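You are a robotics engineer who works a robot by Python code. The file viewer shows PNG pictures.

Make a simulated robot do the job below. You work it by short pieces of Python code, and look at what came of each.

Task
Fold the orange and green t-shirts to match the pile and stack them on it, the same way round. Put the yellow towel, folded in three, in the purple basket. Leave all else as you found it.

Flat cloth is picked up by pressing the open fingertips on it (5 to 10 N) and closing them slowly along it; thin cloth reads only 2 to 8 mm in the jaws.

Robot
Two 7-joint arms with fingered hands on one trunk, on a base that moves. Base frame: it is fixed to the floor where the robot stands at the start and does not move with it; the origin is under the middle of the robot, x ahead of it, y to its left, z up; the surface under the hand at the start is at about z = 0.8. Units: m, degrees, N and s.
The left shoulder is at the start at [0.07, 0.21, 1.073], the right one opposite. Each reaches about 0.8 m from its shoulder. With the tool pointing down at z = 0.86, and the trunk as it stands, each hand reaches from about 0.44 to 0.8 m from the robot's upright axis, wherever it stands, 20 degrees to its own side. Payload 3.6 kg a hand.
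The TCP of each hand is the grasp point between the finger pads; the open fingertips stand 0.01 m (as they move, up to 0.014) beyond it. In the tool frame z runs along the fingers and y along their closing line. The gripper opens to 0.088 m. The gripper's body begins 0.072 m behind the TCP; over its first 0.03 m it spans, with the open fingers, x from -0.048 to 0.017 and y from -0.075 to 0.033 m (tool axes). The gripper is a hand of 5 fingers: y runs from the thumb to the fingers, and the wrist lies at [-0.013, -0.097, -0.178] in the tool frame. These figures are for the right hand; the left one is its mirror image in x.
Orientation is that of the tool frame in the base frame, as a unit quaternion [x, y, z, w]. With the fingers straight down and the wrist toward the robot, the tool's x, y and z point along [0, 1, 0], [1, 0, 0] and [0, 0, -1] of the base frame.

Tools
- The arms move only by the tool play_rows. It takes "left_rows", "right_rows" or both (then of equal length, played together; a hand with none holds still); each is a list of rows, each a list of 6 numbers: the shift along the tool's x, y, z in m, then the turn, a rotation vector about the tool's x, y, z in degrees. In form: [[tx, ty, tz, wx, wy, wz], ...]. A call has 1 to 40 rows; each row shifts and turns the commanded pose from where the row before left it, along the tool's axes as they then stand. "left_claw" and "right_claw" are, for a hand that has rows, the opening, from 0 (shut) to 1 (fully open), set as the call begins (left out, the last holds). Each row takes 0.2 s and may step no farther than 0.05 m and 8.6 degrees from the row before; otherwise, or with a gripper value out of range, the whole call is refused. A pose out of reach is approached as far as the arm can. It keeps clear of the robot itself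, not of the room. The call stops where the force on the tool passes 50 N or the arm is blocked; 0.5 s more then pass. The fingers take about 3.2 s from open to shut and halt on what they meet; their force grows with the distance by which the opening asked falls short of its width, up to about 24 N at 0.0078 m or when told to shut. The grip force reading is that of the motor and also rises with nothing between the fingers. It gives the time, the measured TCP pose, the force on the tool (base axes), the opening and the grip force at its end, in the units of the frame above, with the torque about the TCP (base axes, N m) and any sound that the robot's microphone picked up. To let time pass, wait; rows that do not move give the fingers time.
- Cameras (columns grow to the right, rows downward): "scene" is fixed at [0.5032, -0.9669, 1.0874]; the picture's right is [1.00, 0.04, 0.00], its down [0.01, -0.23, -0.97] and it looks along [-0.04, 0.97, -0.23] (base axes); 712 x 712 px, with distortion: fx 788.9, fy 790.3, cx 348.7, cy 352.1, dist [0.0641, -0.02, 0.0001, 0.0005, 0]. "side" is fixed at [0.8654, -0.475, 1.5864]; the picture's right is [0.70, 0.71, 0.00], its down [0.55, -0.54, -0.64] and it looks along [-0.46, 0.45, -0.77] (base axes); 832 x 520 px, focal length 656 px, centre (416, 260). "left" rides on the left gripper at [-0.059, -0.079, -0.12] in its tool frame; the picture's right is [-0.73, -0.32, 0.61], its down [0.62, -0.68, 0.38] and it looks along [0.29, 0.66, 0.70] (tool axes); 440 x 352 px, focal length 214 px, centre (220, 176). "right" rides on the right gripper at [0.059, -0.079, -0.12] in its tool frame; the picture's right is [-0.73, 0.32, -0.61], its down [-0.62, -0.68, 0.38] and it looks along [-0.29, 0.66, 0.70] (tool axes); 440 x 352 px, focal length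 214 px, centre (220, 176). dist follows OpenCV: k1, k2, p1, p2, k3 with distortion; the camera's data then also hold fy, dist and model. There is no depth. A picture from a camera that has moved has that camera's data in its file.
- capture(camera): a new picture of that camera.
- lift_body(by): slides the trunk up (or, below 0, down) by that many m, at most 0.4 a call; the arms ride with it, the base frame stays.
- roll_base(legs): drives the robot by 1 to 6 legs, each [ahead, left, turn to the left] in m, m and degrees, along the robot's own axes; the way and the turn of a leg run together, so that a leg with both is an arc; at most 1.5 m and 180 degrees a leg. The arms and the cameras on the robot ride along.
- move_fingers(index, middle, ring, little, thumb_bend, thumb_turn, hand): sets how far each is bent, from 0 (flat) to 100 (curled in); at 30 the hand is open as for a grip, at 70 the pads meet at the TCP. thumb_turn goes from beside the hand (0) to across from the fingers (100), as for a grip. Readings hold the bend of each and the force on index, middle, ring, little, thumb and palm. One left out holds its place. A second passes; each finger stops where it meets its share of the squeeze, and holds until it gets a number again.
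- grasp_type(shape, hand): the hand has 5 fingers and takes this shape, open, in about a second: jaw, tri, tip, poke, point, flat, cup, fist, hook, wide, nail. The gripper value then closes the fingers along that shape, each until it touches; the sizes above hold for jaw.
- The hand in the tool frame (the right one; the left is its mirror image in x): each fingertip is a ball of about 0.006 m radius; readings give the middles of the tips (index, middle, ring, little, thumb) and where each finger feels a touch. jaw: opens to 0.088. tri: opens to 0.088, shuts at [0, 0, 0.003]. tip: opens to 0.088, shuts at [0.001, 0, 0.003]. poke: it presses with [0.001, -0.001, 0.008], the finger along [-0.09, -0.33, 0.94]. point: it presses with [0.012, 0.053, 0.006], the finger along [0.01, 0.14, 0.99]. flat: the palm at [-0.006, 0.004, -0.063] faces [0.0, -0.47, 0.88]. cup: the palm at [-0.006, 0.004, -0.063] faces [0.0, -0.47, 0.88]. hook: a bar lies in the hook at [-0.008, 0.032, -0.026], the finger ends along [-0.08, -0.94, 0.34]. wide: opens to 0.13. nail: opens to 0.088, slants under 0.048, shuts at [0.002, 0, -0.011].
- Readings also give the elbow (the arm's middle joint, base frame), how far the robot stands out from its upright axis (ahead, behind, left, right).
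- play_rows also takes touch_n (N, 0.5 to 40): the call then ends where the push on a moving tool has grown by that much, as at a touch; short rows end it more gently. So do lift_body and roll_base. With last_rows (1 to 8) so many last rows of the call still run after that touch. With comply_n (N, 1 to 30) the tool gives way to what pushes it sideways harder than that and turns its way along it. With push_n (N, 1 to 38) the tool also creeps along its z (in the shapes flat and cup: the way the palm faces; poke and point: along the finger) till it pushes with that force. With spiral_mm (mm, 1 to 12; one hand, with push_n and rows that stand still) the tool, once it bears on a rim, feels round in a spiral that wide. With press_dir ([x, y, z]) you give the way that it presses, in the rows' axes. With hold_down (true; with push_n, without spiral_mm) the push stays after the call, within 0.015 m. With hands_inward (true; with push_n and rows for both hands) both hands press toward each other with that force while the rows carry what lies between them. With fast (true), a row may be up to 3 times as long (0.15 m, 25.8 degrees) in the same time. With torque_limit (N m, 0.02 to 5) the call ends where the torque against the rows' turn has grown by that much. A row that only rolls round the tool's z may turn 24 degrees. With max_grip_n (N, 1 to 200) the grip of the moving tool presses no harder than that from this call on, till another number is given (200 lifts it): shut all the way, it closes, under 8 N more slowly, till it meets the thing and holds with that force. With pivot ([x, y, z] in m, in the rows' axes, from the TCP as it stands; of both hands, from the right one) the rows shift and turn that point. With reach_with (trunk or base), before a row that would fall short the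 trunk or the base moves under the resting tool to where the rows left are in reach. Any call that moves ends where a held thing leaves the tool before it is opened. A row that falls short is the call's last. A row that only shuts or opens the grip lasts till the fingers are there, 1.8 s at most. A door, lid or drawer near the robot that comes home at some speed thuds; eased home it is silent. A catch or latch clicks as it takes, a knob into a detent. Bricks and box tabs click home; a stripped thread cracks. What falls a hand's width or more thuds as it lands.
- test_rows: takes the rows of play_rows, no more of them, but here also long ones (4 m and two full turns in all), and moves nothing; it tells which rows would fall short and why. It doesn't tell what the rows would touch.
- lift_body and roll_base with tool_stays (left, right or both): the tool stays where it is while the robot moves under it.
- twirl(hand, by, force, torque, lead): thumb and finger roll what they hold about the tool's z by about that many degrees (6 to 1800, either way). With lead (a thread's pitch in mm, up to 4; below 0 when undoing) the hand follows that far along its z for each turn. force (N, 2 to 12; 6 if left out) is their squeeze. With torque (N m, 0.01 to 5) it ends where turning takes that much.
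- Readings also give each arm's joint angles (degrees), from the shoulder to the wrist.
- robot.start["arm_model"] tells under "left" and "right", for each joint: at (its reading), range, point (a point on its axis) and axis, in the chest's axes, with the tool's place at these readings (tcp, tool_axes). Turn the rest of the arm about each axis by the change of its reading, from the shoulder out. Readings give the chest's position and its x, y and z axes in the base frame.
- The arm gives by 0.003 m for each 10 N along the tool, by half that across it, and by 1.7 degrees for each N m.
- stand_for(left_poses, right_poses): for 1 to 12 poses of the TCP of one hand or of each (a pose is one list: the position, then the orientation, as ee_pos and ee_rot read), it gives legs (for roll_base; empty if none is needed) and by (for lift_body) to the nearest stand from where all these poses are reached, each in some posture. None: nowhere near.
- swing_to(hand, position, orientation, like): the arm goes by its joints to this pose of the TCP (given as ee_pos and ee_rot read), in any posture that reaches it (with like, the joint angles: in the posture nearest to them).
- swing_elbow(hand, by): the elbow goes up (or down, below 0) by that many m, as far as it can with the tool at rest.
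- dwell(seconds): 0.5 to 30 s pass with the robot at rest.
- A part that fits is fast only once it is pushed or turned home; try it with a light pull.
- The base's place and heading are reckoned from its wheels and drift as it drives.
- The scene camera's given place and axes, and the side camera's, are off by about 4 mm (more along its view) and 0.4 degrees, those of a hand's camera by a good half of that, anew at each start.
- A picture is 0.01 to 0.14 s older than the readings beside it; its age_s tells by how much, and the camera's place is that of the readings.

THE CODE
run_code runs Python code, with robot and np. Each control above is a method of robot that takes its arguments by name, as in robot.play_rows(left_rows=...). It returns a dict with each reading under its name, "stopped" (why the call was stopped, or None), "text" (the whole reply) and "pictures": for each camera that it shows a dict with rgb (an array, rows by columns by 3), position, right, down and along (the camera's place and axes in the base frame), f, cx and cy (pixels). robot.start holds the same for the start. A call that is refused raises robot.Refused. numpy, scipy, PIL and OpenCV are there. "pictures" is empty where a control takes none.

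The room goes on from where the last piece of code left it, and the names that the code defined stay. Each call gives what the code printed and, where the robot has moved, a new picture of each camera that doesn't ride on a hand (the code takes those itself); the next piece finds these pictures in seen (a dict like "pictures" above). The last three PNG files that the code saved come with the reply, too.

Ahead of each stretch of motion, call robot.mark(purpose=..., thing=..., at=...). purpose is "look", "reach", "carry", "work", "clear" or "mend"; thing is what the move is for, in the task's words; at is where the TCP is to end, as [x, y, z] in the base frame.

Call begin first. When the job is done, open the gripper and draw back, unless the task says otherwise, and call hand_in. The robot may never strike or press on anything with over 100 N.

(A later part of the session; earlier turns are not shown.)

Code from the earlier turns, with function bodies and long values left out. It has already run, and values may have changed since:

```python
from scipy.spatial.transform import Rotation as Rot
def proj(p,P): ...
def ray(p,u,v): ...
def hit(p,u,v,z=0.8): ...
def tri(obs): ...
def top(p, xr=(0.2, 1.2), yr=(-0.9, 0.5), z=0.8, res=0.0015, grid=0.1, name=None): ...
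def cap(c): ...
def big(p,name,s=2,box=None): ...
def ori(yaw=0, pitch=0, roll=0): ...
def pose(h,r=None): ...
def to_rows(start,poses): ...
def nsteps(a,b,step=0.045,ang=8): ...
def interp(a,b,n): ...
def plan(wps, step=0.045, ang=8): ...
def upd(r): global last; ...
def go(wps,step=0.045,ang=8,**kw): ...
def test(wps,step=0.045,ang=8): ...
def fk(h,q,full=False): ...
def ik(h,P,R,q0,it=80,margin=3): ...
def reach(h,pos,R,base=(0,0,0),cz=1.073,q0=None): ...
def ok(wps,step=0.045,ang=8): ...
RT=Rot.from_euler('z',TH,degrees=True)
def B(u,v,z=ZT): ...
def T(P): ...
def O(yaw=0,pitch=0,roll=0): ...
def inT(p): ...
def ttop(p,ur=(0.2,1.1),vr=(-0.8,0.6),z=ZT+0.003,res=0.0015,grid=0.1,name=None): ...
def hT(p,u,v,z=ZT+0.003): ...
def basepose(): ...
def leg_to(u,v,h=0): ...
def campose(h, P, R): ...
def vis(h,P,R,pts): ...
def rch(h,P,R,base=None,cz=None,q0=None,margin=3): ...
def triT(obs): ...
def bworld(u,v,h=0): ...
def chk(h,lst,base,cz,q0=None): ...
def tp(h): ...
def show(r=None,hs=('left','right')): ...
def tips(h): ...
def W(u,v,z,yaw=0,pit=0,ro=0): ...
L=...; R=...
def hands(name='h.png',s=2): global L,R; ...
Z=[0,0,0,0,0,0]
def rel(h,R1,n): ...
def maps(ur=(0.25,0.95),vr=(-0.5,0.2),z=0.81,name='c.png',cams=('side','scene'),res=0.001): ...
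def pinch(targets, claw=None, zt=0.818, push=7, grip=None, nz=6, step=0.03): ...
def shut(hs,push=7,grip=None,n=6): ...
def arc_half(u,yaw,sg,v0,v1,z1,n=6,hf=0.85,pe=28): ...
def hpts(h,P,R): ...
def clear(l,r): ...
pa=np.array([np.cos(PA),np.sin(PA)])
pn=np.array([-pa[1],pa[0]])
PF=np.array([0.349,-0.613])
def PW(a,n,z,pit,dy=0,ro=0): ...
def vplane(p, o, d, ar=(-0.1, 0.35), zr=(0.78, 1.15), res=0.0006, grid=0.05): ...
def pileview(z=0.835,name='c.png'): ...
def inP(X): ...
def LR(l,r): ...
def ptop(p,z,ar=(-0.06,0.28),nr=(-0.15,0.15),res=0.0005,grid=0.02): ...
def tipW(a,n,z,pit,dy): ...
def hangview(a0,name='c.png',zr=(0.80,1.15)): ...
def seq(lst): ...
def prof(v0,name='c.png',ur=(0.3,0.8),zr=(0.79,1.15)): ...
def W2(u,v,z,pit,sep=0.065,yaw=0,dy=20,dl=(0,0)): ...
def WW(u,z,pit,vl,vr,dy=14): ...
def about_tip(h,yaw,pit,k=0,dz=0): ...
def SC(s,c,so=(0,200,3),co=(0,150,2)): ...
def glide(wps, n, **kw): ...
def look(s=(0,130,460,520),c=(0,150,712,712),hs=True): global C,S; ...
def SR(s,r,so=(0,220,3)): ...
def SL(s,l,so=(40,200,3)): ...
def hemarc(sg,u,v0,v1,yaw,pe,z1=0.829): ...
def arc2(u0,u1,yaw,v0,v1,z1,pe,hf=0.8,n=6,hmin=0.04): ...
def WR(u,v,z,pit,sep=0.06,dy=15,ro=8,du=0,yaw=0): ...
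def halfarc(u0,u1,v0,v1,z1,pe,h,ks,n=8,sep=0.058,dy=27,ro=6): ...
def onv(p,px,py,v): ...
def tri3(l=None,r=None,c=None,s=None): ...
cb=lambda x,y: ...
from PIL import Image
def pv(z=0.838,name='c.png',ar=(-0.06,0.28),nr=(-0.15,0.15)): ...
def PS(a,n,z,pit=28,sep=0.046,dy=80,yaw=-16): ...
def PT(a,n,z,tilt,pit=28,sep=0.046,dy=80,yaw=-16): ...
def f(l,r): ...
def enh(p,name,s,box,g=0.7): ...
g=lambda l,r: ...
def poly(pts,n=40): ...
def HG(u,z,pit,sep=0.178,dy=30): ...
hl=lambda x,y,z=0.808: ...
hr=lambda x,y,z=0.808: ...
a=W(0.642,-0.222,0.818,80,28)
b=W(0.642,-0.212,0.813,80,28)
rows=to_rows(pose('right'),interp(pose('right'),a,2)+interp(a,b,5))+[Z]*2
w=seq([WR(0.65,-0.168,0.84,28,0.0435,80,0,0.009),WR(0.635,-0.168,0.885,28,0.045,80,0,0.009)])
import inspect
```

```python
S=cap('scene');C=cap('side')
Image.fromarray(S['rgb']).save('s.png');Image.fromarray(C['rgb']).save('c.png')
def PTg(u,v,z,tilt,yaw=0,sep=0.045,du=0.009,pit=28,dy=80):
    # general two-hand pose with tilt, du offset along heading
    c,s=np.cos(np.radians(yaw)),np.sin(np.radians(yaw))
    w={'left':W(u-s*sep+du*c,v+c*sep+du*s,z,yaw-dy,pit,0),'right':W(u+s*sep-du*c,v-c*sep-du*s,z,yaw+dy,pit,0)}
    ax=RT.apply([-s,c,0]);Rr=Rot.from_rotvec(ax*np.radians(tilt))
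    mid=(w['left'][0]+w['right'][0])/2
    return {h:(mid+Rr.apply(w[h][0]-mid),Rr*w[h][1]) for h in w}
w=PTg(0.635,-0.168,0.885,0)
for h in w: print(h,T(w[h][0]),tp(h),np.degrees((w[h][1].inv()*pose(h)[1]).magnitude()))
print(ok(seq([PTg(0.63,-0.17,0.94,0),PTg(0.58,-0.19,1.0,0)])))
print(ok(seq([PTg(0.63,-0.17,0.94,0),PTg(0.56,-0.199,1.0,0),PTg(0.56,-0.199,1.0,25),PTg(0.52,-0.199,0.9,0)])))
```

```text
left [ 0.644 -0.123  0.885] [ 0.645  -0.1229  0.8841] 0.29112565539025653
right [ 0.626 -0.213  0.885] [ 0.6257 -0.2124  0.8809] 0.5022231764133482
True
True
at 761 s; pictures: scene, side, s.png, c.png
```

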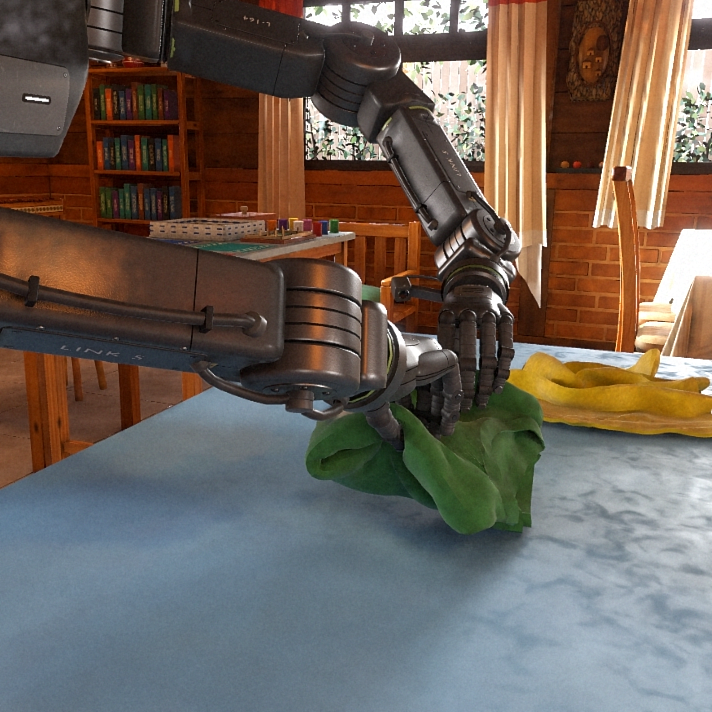

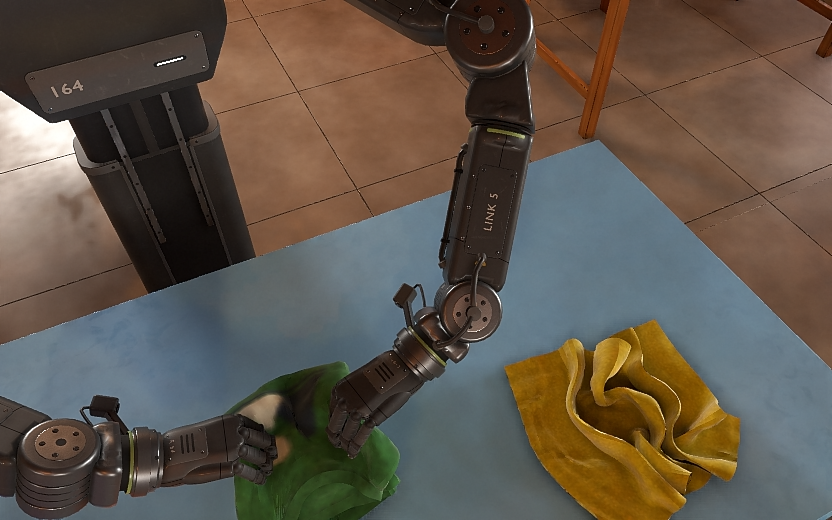

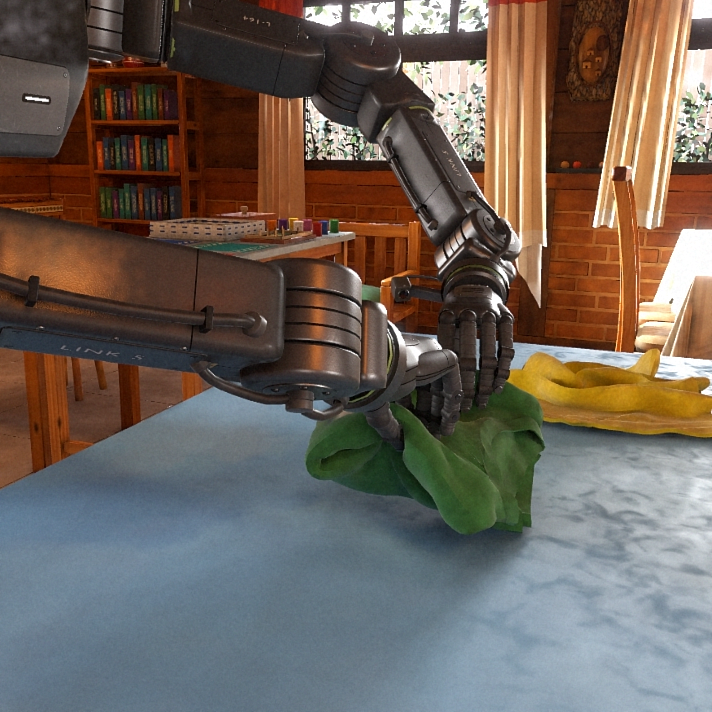

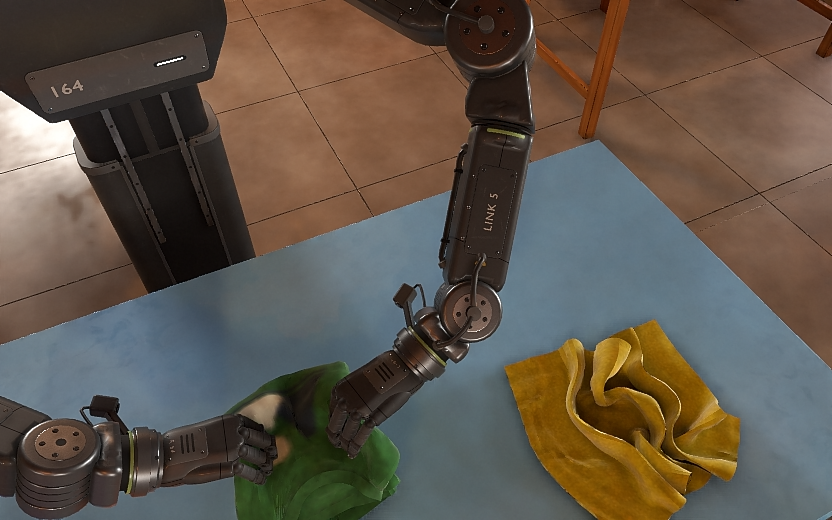

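```python
print(ok(seq([PTg(0.63,-0.175,0.93,0),PTg(0.59,-0.205,1.0,0),PTg(0.59,-0.205,0.98,30),PTg(0.54,-0.205,0.92,25),PTg(0.52,-0.209,0.895,0),PTg(0.52,-0.209,0.905,0,sep=0.115),PTg(0.52,-0.209,1.0,0,sep=0.13)])))
p=PF+0.105*pa-0.01*pn
robot.mark(purpose='carry',thing='green t-shirt',at=list(B(p[0],p[1],0.895)))
go(seq([PTg(0.63,-0.175,0.93,0),PTg(0.59,-0.205,1.0,0)]),step=0.02,ang=5)
hands()
```

```text
True
t 763.6 stopped None base [ 0.116 -0.199  0.15 ] cz 1.2444
  left [ 0.5994 -0.16    0.9998] F [ 0.3 -2.1  0.3] open 0.0 g 13.8 ff [0.0, 0.1, 0.0, 0.1, 0.1, 0.0] q [100, 42, -129, 103, 18, 21, 62]
  right [ 0.5816 -0.2509  1.0002] F [ 2.3 -1.4 -1.3] open 0.0022 g 13.4 ff [0.0, 0.1, 0.1, 0.1, 0.0, 0.0] q [60, 53, -76, 108, 119, -33, -56]
at 764 s; pictures: scene, side, h.png
```

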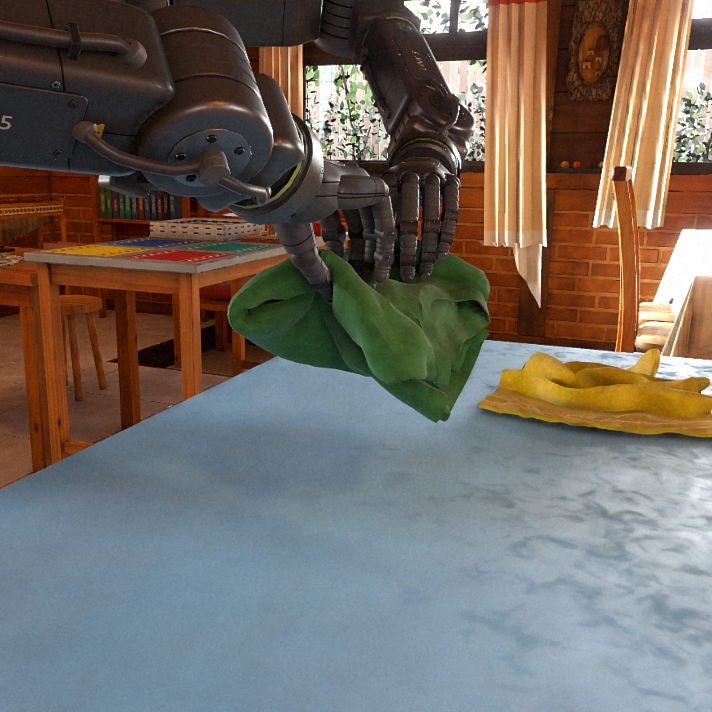

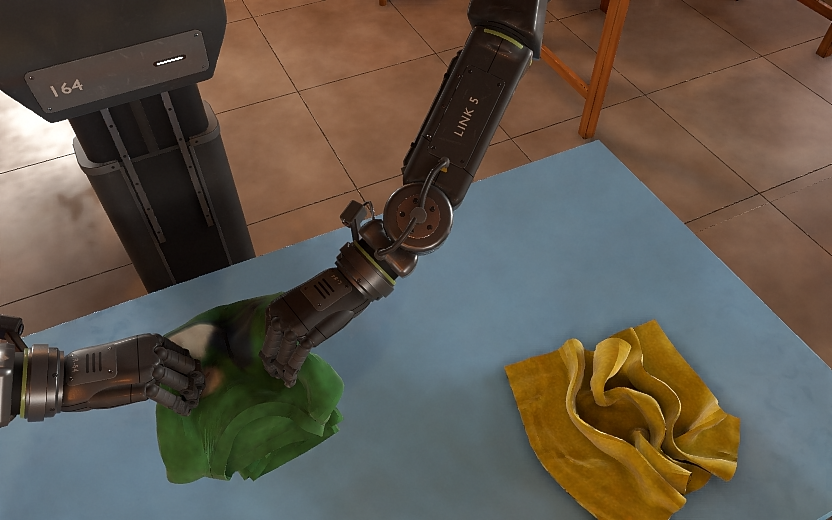

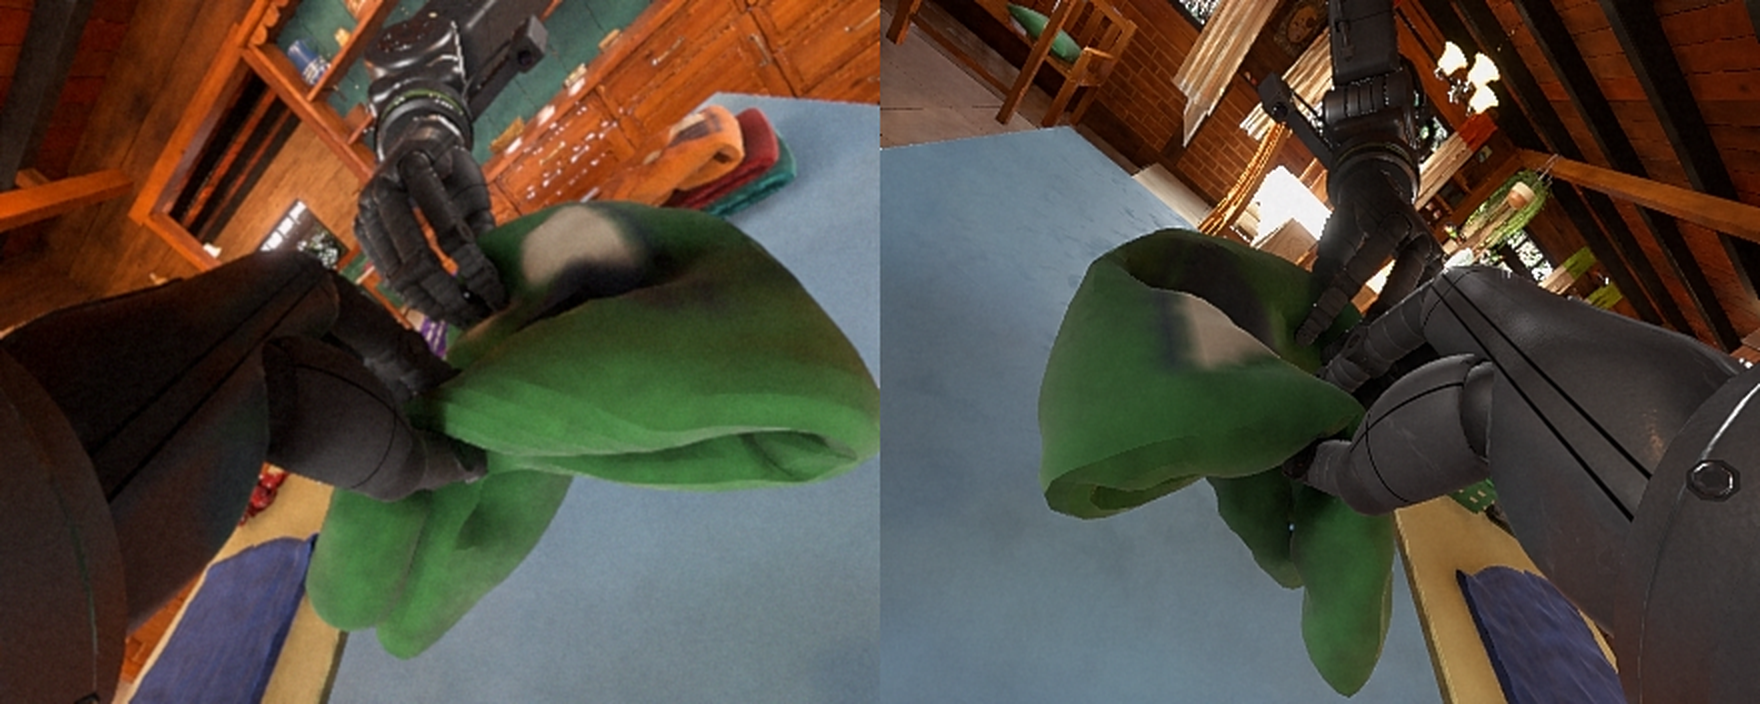

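```python
S=cap('scene');C=cap('side')
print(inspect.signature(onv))
for nm,px in dict(low=(440,421),fold=(229,315),foldbot=(260,345),belly=(370,375),shR=(415,380),shL=(488,300)).items():
    print(nm,onv(S,*px,-0.2))
print(triT([(S,440,421),(C,240,478)]))
enh(S,'s.png',3,(200,220,520,440),0.7)
enh(C,'c.png',3,(130,270,380,500),0.7)
```

```text
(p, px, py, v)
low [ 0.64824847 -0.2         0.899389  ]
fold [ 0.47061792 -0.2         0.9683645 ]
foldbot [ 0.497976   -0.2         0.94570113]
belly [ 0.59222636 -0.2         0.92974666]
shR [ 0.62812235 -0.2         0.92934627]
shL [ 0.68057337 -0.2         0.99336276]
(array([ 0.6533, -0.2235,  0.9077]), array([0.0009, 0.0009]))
at 764 s; pictures: s.png, c.png
```

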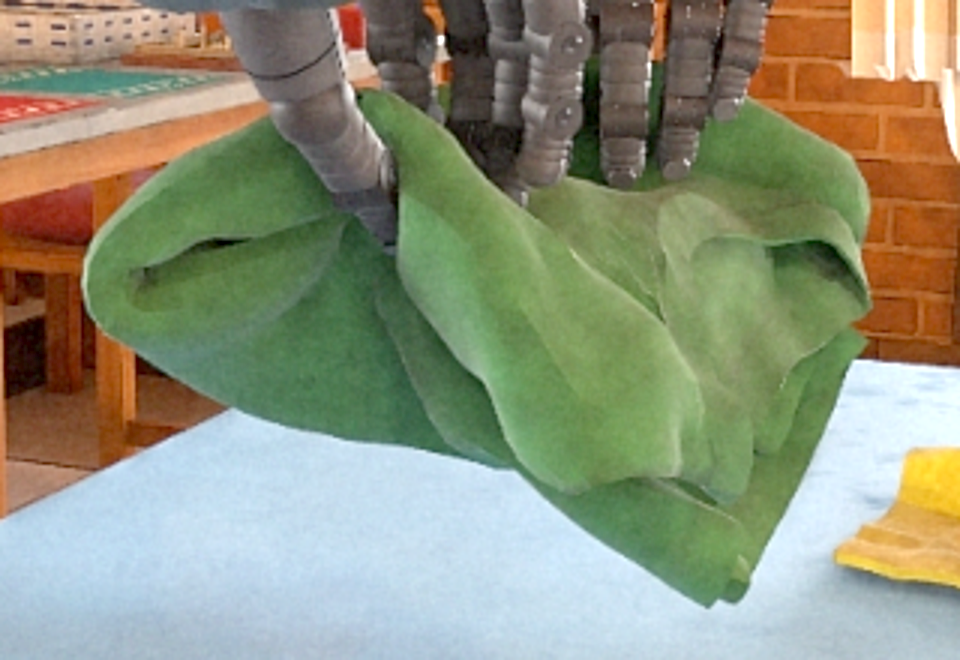

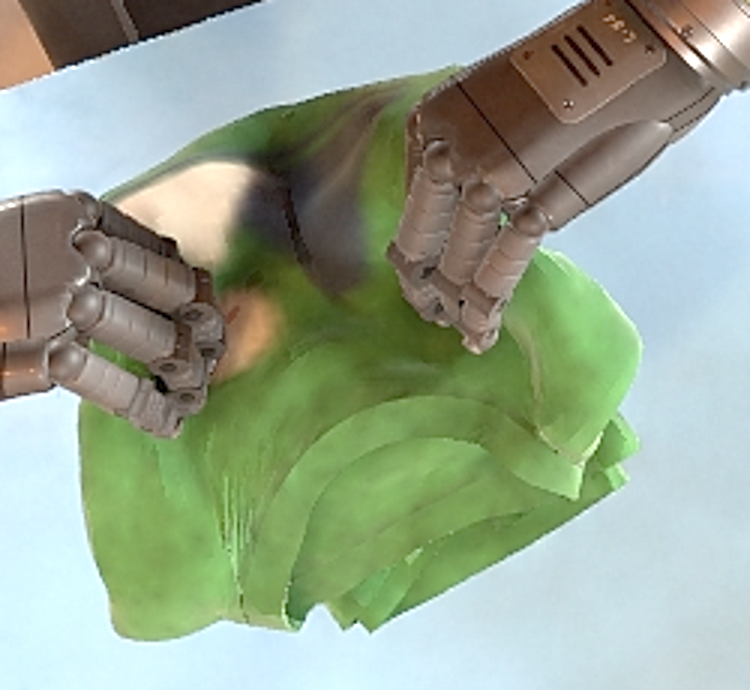

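```python
upd(robot.roll_base(legs=[leg_to(0.058,-0.54,-14.6)]));show()
hands();pv(0.843,ar=(-0.08,0.30),nr=(-0.17,0.15))
print(inP((tp('left')+tp('right'))/2),inP(tp('left')),inP(tp('right')))
```

```text
t 766.6 stopped None base [  0.052  -0.528 -15.55 ] cz 1.2444
  left [ 0.5311 -0.6236  1.0001] F [ 0.3 -1.9 -0.2] open 0.0 g 13.4 ff [0.1, 0.1, 0.1, 0.0, 0.0, 0.0] q [100, 42, -129, 103, 18, 21, 62]
  right [ 0.4894 -0.706   0.9995] F [ 1.7 -1.9 -1. ] open 0.0022 g 13.8 ff [0.0, 0.0, 0.0, 0.1, 0.0, 0.1] q [60, 53, -76, 108, 119, -33, -56]
[ 0.1691 -0.0095  0.9998] [0.1789 0.0356 1.0001] [ 0.1593 -0.0546  0.9995]
at 767 s; pictures: scene, side, h.png, c.png
```

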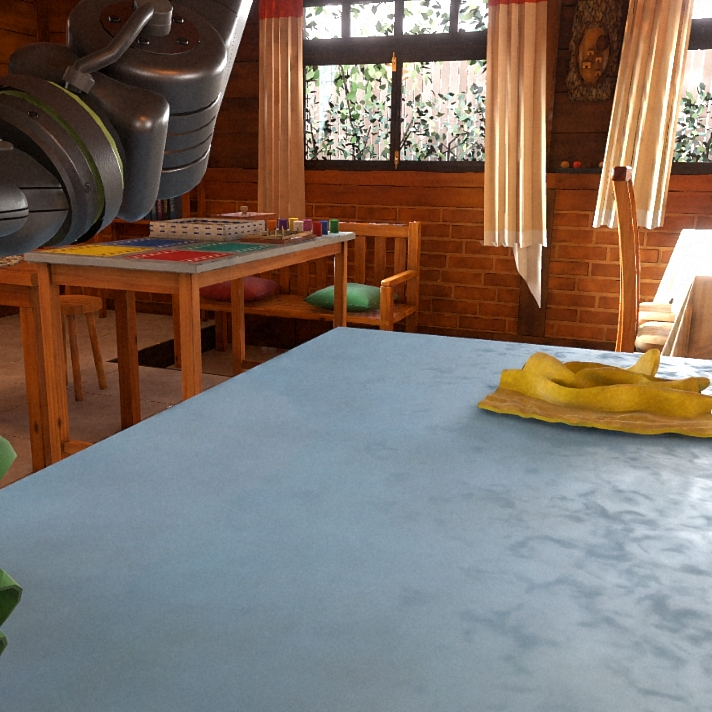

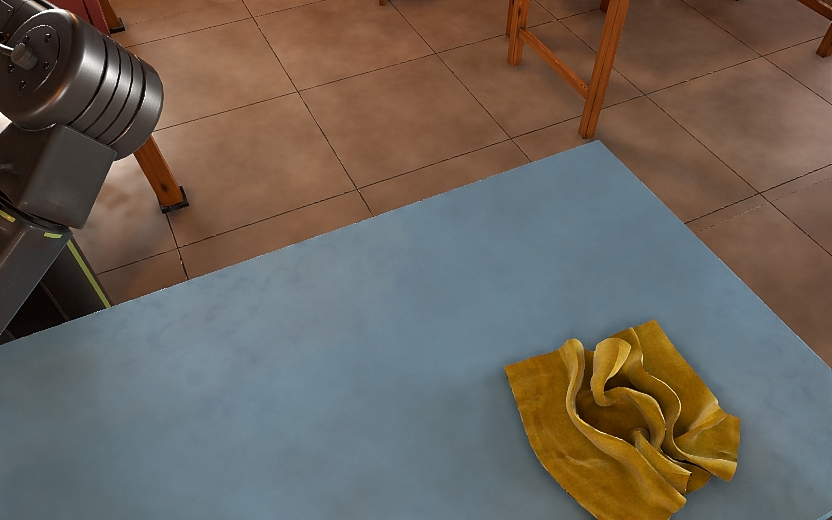

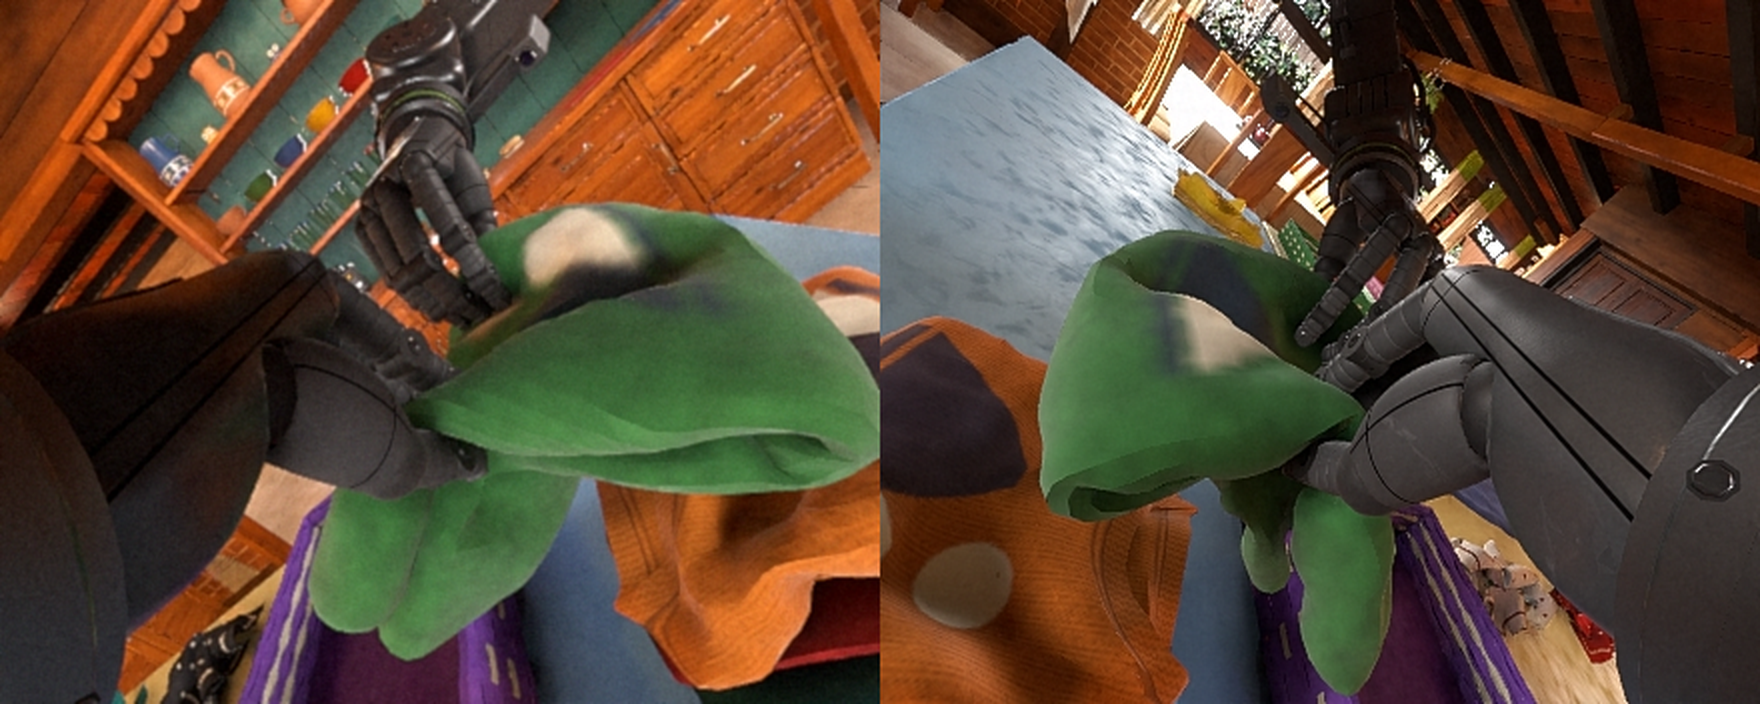

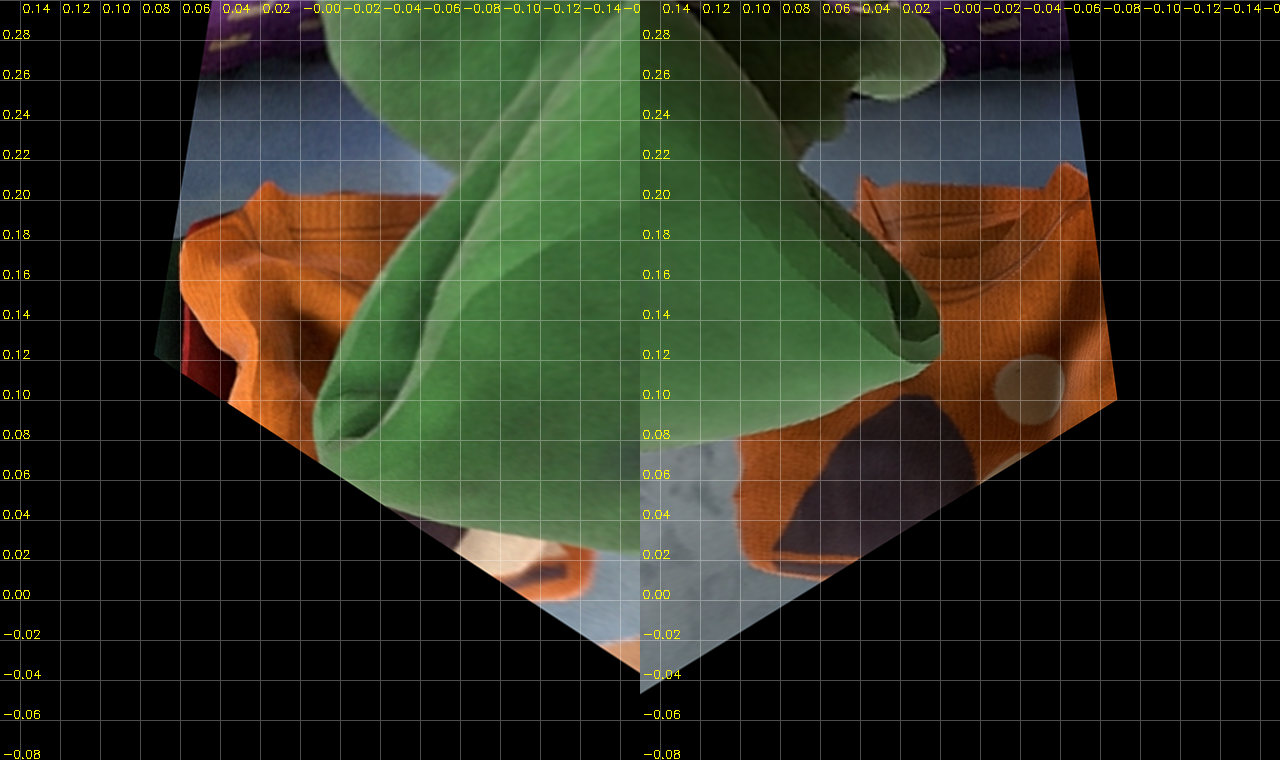

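```python
X=LR((615,607),(1198,508));print(X)
try: print(inP(X[0]))
except Exception as e: print(e)
print('cams',inP(T(L['position'])),inP(T(R['position'])))
for z in (0.83,0.843,0.856,0.87):
    f=lambda q:inP([q[0],q[1],z])
    print(z,'redL',f(hl(800,668,z)),f(hl(878,655,z)),'redcorner',f(hl(655,645,z)),'colR',f(hr(1187,672,z)),'orL fold',f(hr(930,317,z)),f(hr(985,325,z)),'orR fold',f(hl(850,267,z)))
```

```text
(array([ 0.5512, -0.6392,  0.8584]), array([0.0009, 0.0009]))
[0.2023 0.0256 0.8584]
cams [0.1017 0.1533 1.0684] [ 0.0782 -0.1672  1.0677]
0.83 redL [0.1421 0.054  0.83  ] [0.1154 0.0551 0.83  ] redcorner [0.1982 0.0323 0.83  ] colR [ 0.226  -0.0532  0.83  ] orL fold [0.0124 0.1051 0.83  ] [0.0364 0.1228 0.83  ] orR fold [-0.0035 -0.1519  0.83  ]
0.843 redL [0.1399 0.0594 0.843 ] [0.1147 0.0605 0.843 ] redcorner [0.1929 0.0389 0.843 ] colR [ 0.2179 -0.0595  0.843 ] orL fold [0.0161 0.0903 0.843 ] [0.0387 0.107  0.843 ] orR fold [ 0.0022 -0.1352  0.843 ]
0.856 redL [0.1377 0.0648 0.856 ] [0.1139 0.0658 0.856 ] redcorner [0.1877 0.0455 0.856 ] colR [ 0.2098 -0.0657  0.856 ] orL fold [0.0196 0.0754 0.856 ] [0.041  0.0911 0.856 ] orR fold [ 0.008  -0.1186  0.856 ]
0.87 redL [0.1354 0.0706 0.87  ] [0.1131 0.0716 0.87  ] redcorner [0.182  0.0526 0.87  ] colR [ 0.2012 -0.0724  0.87  ] orL fold [0.0235 0.0593 0.87  ] [0.0434 0.074  0.87  ] orR fold [ 0.0141 -0.1007  0.87  ]
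at 767 s; pictures: none, as the robot has not moved
```

```python
PF=PF-0.004*pa-0.011*pn
def PG(a,n,z,tilt,sep=0.045,pit=28):
    p=PF+a*pa+n*pn;return PTg(p[0],p[1],z,tilt,-14.6,sep,0.009,pit)
path=[PG(0.155,-0.009,0.975,8),PG(0.145,-0.009,0.958,12),PG(0.122,-0.009,0.93,15,0.047)]
rest=[PG(0.106,-0.009,0.91,10,0.049),PG(0.098,-0.009,0.893,0,0.051),PG(0.098,-0.009,0.903,0,0.06),PG(0.098,-0.009,0.905,0,0.115),PG(0.098,-0.009,1.0,0,0.13)]
if ok(seq(path+rest)):
    go(seq(path),step=0.01,ang=3)
    hands()
```

```text
t 769.6 stopped None base [  0.052  -0.528 -15.55 ] cz 1.2444
  left [ 0.4787 -0.6181  0.9281] F [-1.4 -2.1  0.7] open 0.0 g 14.1 ff [0.0, 0.0, 0.0, 0.0, 0.0, 0.0] q [91, 39, -131, 102, 21, 22, 65]
  right [ 0.4382 -0.7043  0.9325] F [ 1.6 -1.4 -1.1] open 0.0022 g 13.7 ff [0.0, 0.0, 0.0, 0.1, 0.0, 0.0] q [51, 54, -77, 105, 124, -37, -57]
at 770 s; pictures: scene, side, h.png
```

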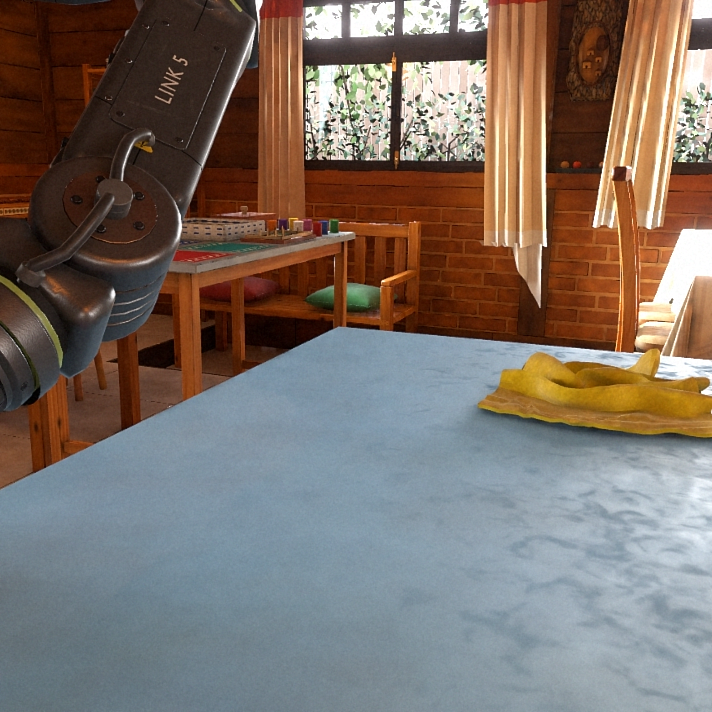

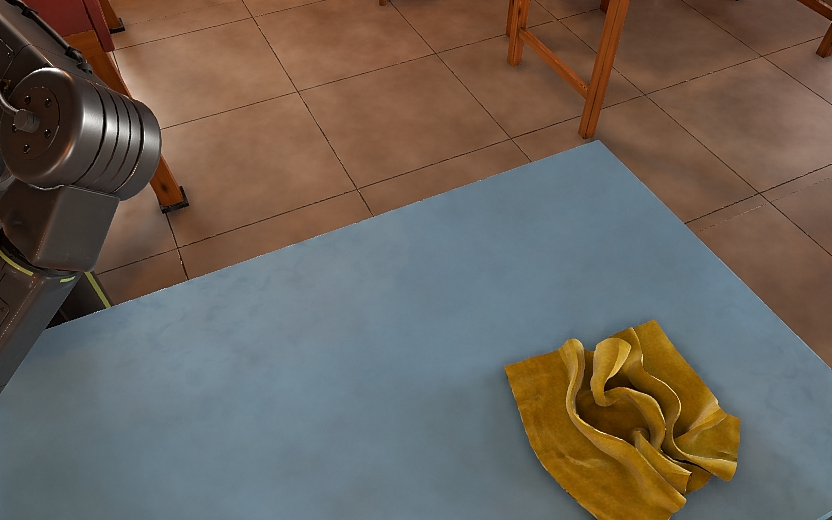

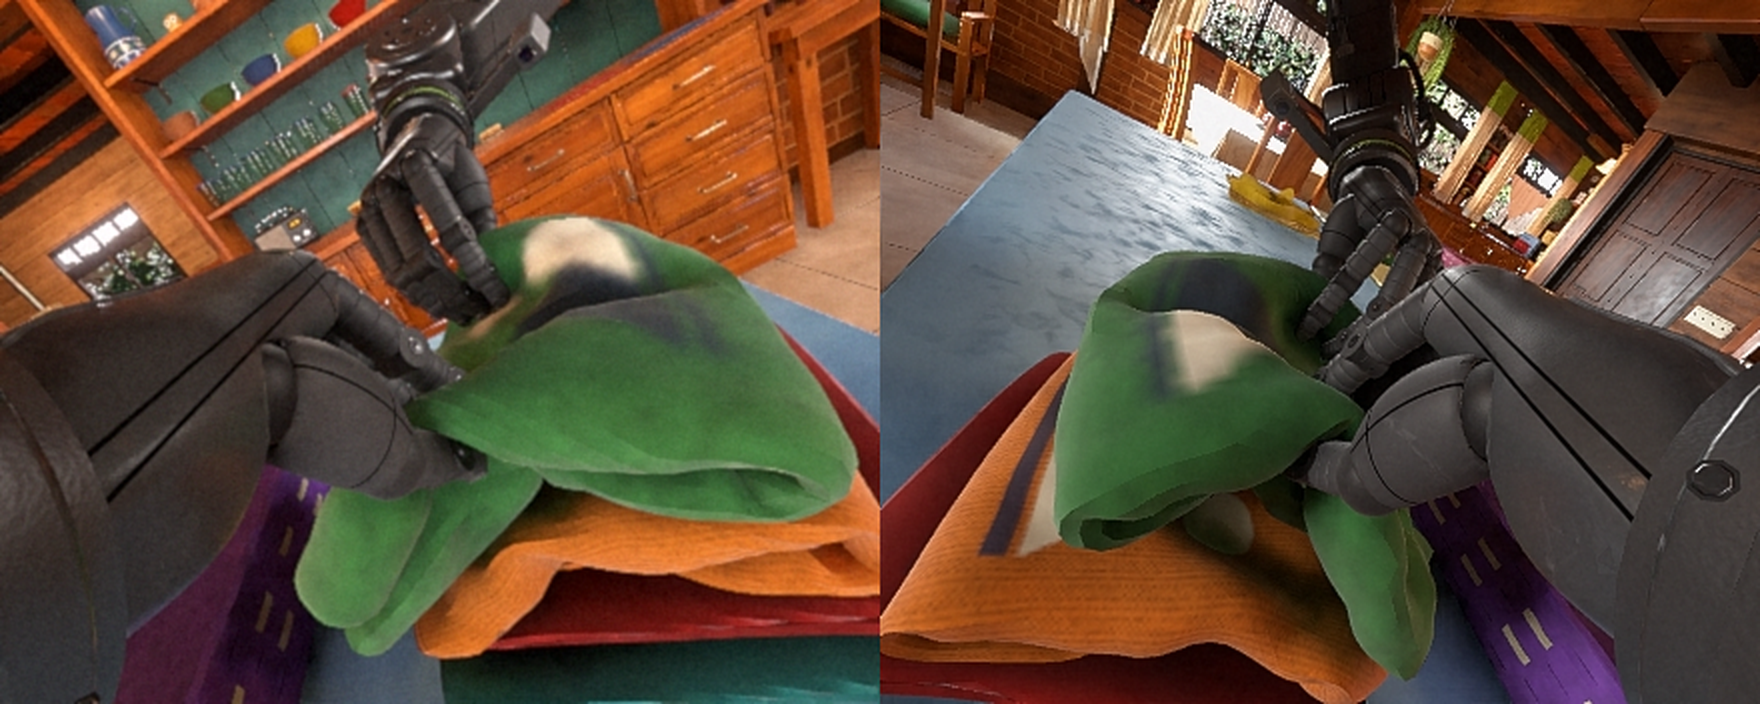

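```python
def onn(pic,px,py,n):
    X0=inP(T(pic['position']));X1=inP(hT(pic,px,py,0.85))
    t=(n-X0[1])/(X1[1]-X0[1]);return np.round(X0+t*(X1-X0),4)
for nm,p in dict(foldL=(852,485),hemL=(370,655),shL=(300,590)).items():
    print(nm,[onn(L,p[0]/2,p[1]/2,n) for n in (0.04,0.07)])
for nm,p in dict(foldR=(1057,535),shR=(1410,680),shR2=(1435,600)).items():
    print(nm,[onn(R,(p[0]-880)/2,p[1]/2,n) for n in (-0.07,-0.095)])
pv(0.89)
```

```text
foldL [array([0.0185, 0.04  , 0.8574]), array([0.0327, 0.07  , 0.8991])]
hemL [array([0.2585, 0.04  , 0.7933]), array([0.2094, 0.07  , 0.852 ])]
shL [array([0.2568, 0.04  , 0.8625]), array([0.2081, 0.07  , 0.9029])]
foldR [array([ 0.0489, -0.07  ,  0.8707]), array([ 0.0501, -0.095 ,  0.9081])]
shR [array([ 0.2473, -0.07  ,  0.8012]), array([ 0.1985, -0.095 ,  0.8562])]
shR2 [array([ 0.2092, -0.07  ,  0.8749]), array([ 0.17  , -0.095 ,  0.9113])]
at 770 s; pictures: c.png
```

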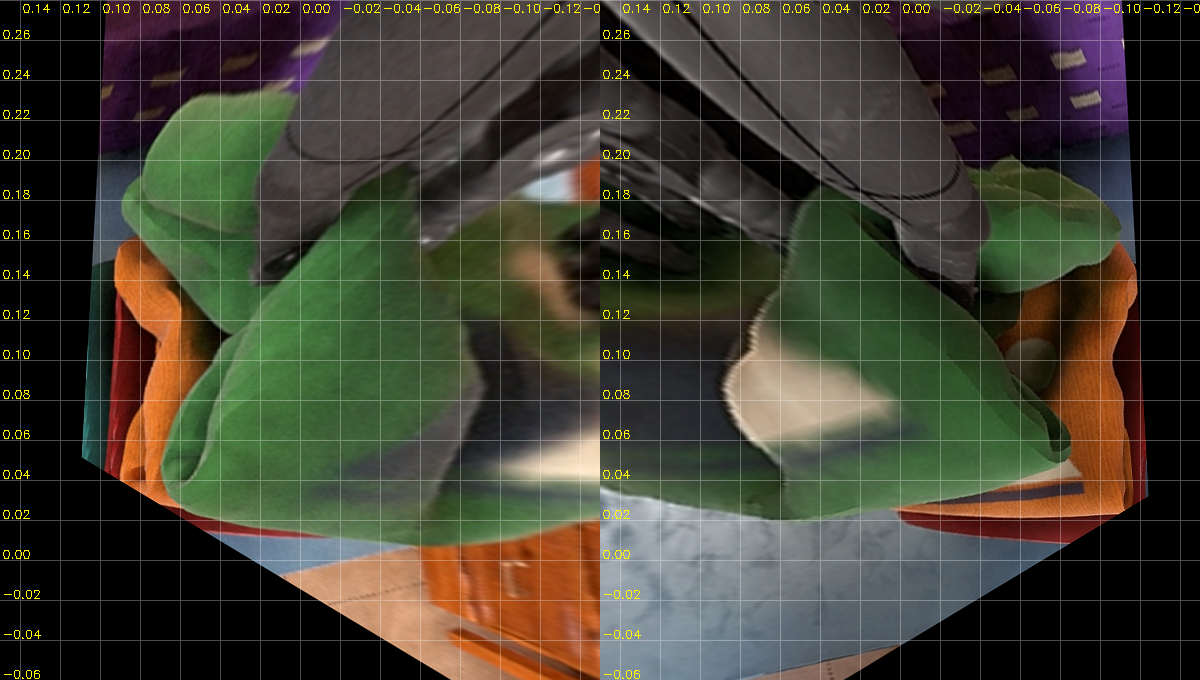

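```python
go(seq([PG(0.108,-0.009,0.91,10,0.05),PG(0.101,-0.009,0.892,0,0.053)]),step=0.008,ang=3,touch_n=8)
hands()
```

```text
t 774.0 stopped None base [  0.052  -0.528 -15.55 ] cz 1.2442
  left [ 0.4595 -0.608   0.892 ] F [-1.1 -3.7  1.3] open 0.0 g 14.3 ff [0.0, 0.1, 0.1, 0.0, 0.0, 0.0] q [74, 47, -117, 107, 15, 11, 45]
  right [ 0.4159 -0.705   0.8925] F [2.4 0.2 0.4] open 0.0022 g 14.1 ff [0.0, 0.0, 0.0, 0.0, 0.1, 0.0] q [40, 57, -74, 109, 122, -27, -76]
at 775 s; pictures: scene, side, h.png
```

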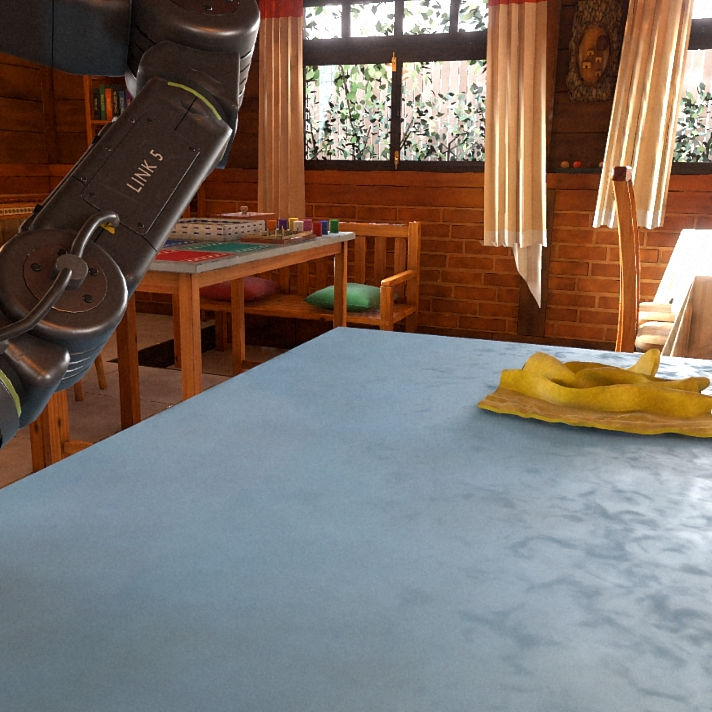

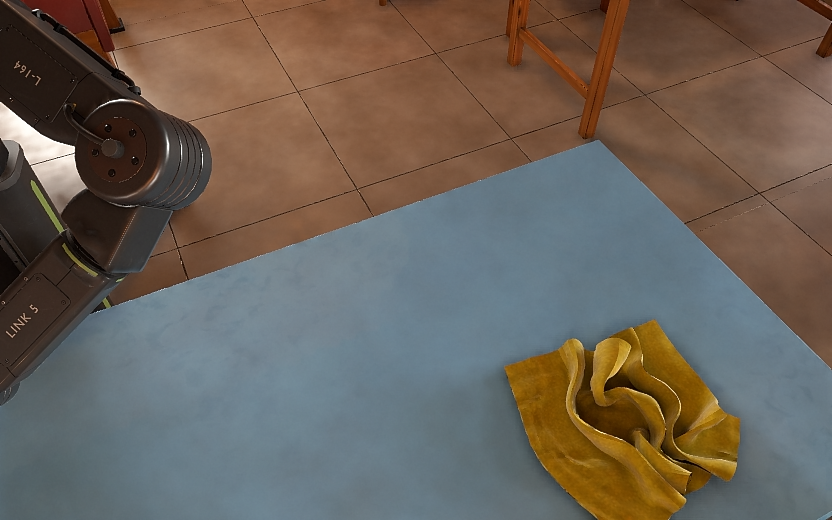

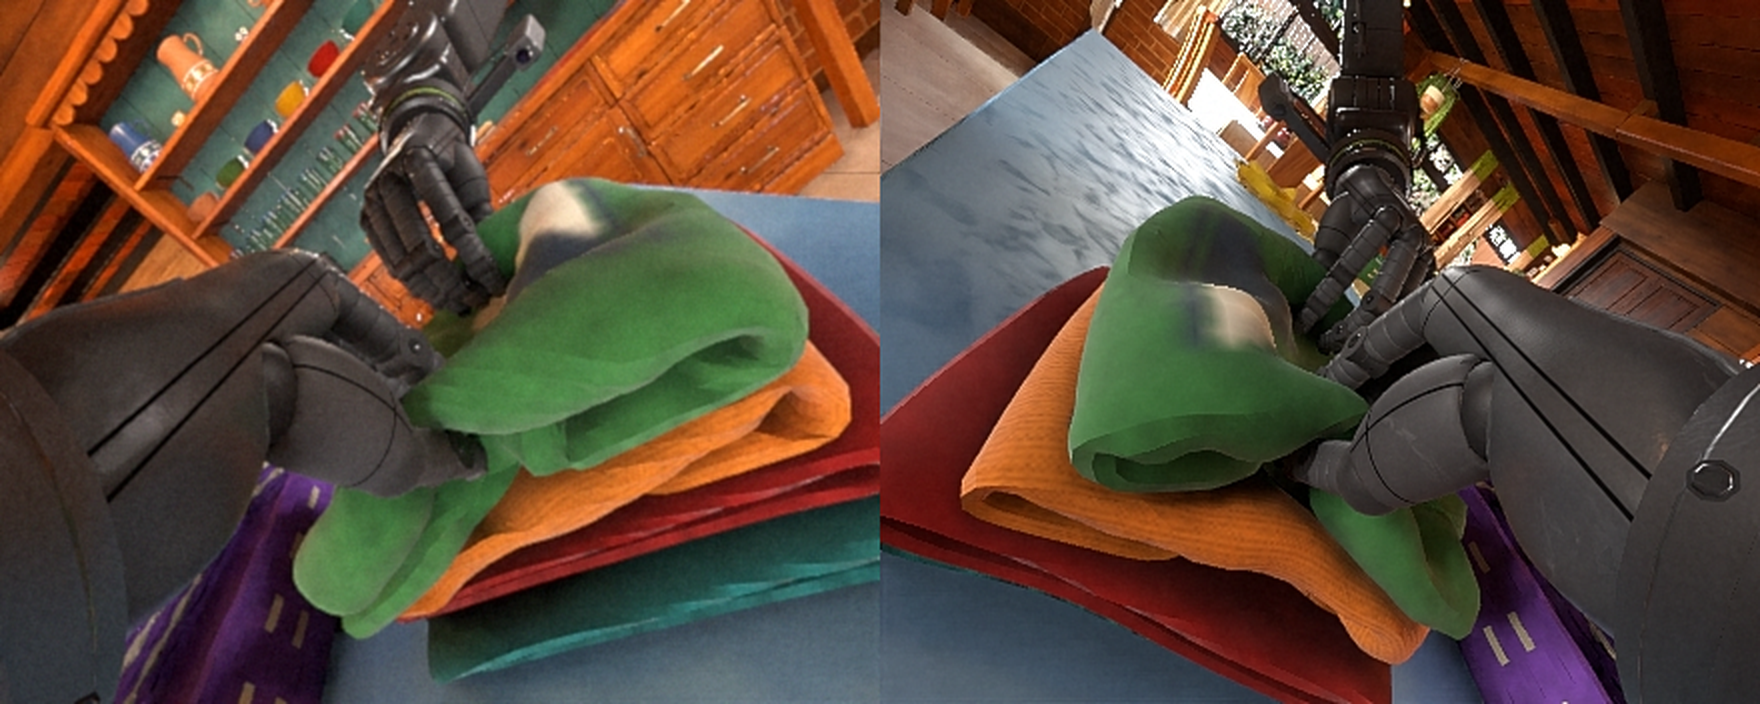

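```python
robot.mark(purpose='clear',thing='green t-shirt',at=list(PG(0.101,-0.009,0.905,0,0.115)['right'][0]))
glide(PG(0.101,-0.009,0.902,0,0.056),6,left_claw=0.35,right_claw=0.35)
go(seq([PG(0.101,-0.009,0.904,0,0.085),PG(0.101,-0.009,0.908,0,0.118)]),step=0.012)
hands();pv(0.89)
```

```text
t 776.8 stopped None base [  0.052  -0.528 -15.55 ] cz 1.2442
  left [ 0.4605 -0.6043  0.9012] F [ 0.  -2.2  0.1] open 0.0301 g 0.2 ff [0.0, 0.1, 0.0, 0.0, 0.0, 0.0] q [77, 48, -118, 109, 16, 11, 46]
  right [ 0.4147 -0.7091  0.9012] F [ 1.1 -2.  -0.8] open 0.031 g 0.0 ff [0.1, 0.0, 0.0, 0.0, 0.0, 0.0] q [40, 58, -74, 111, 121, -26, -74]
t 778.8 stopped None base [  0.052  -0.528 -15.55 ] cz 1.2442
  left [ 0.4762 -0.5456  0.909 ] F [-0.8 -2.1  0.4] open 0.0301 g 0.0 ff [0.0, 0.0, 0.0, 0.0, 0.0, 0.0] q [82, 56, -124, 109, 12, 19, 47]
  right [ 0.3993 -0.7688  0.9088] F [ 1.2 -1.7 -0.4] open 0.031 g 0.0 ff [0.0, 0.0, 0.1, 0.1, 0.0, 0.1] q [35, 66, -66, 109, 133, -35, -87]
at 779 s; pictures: scene, side, h.png, c.png
```

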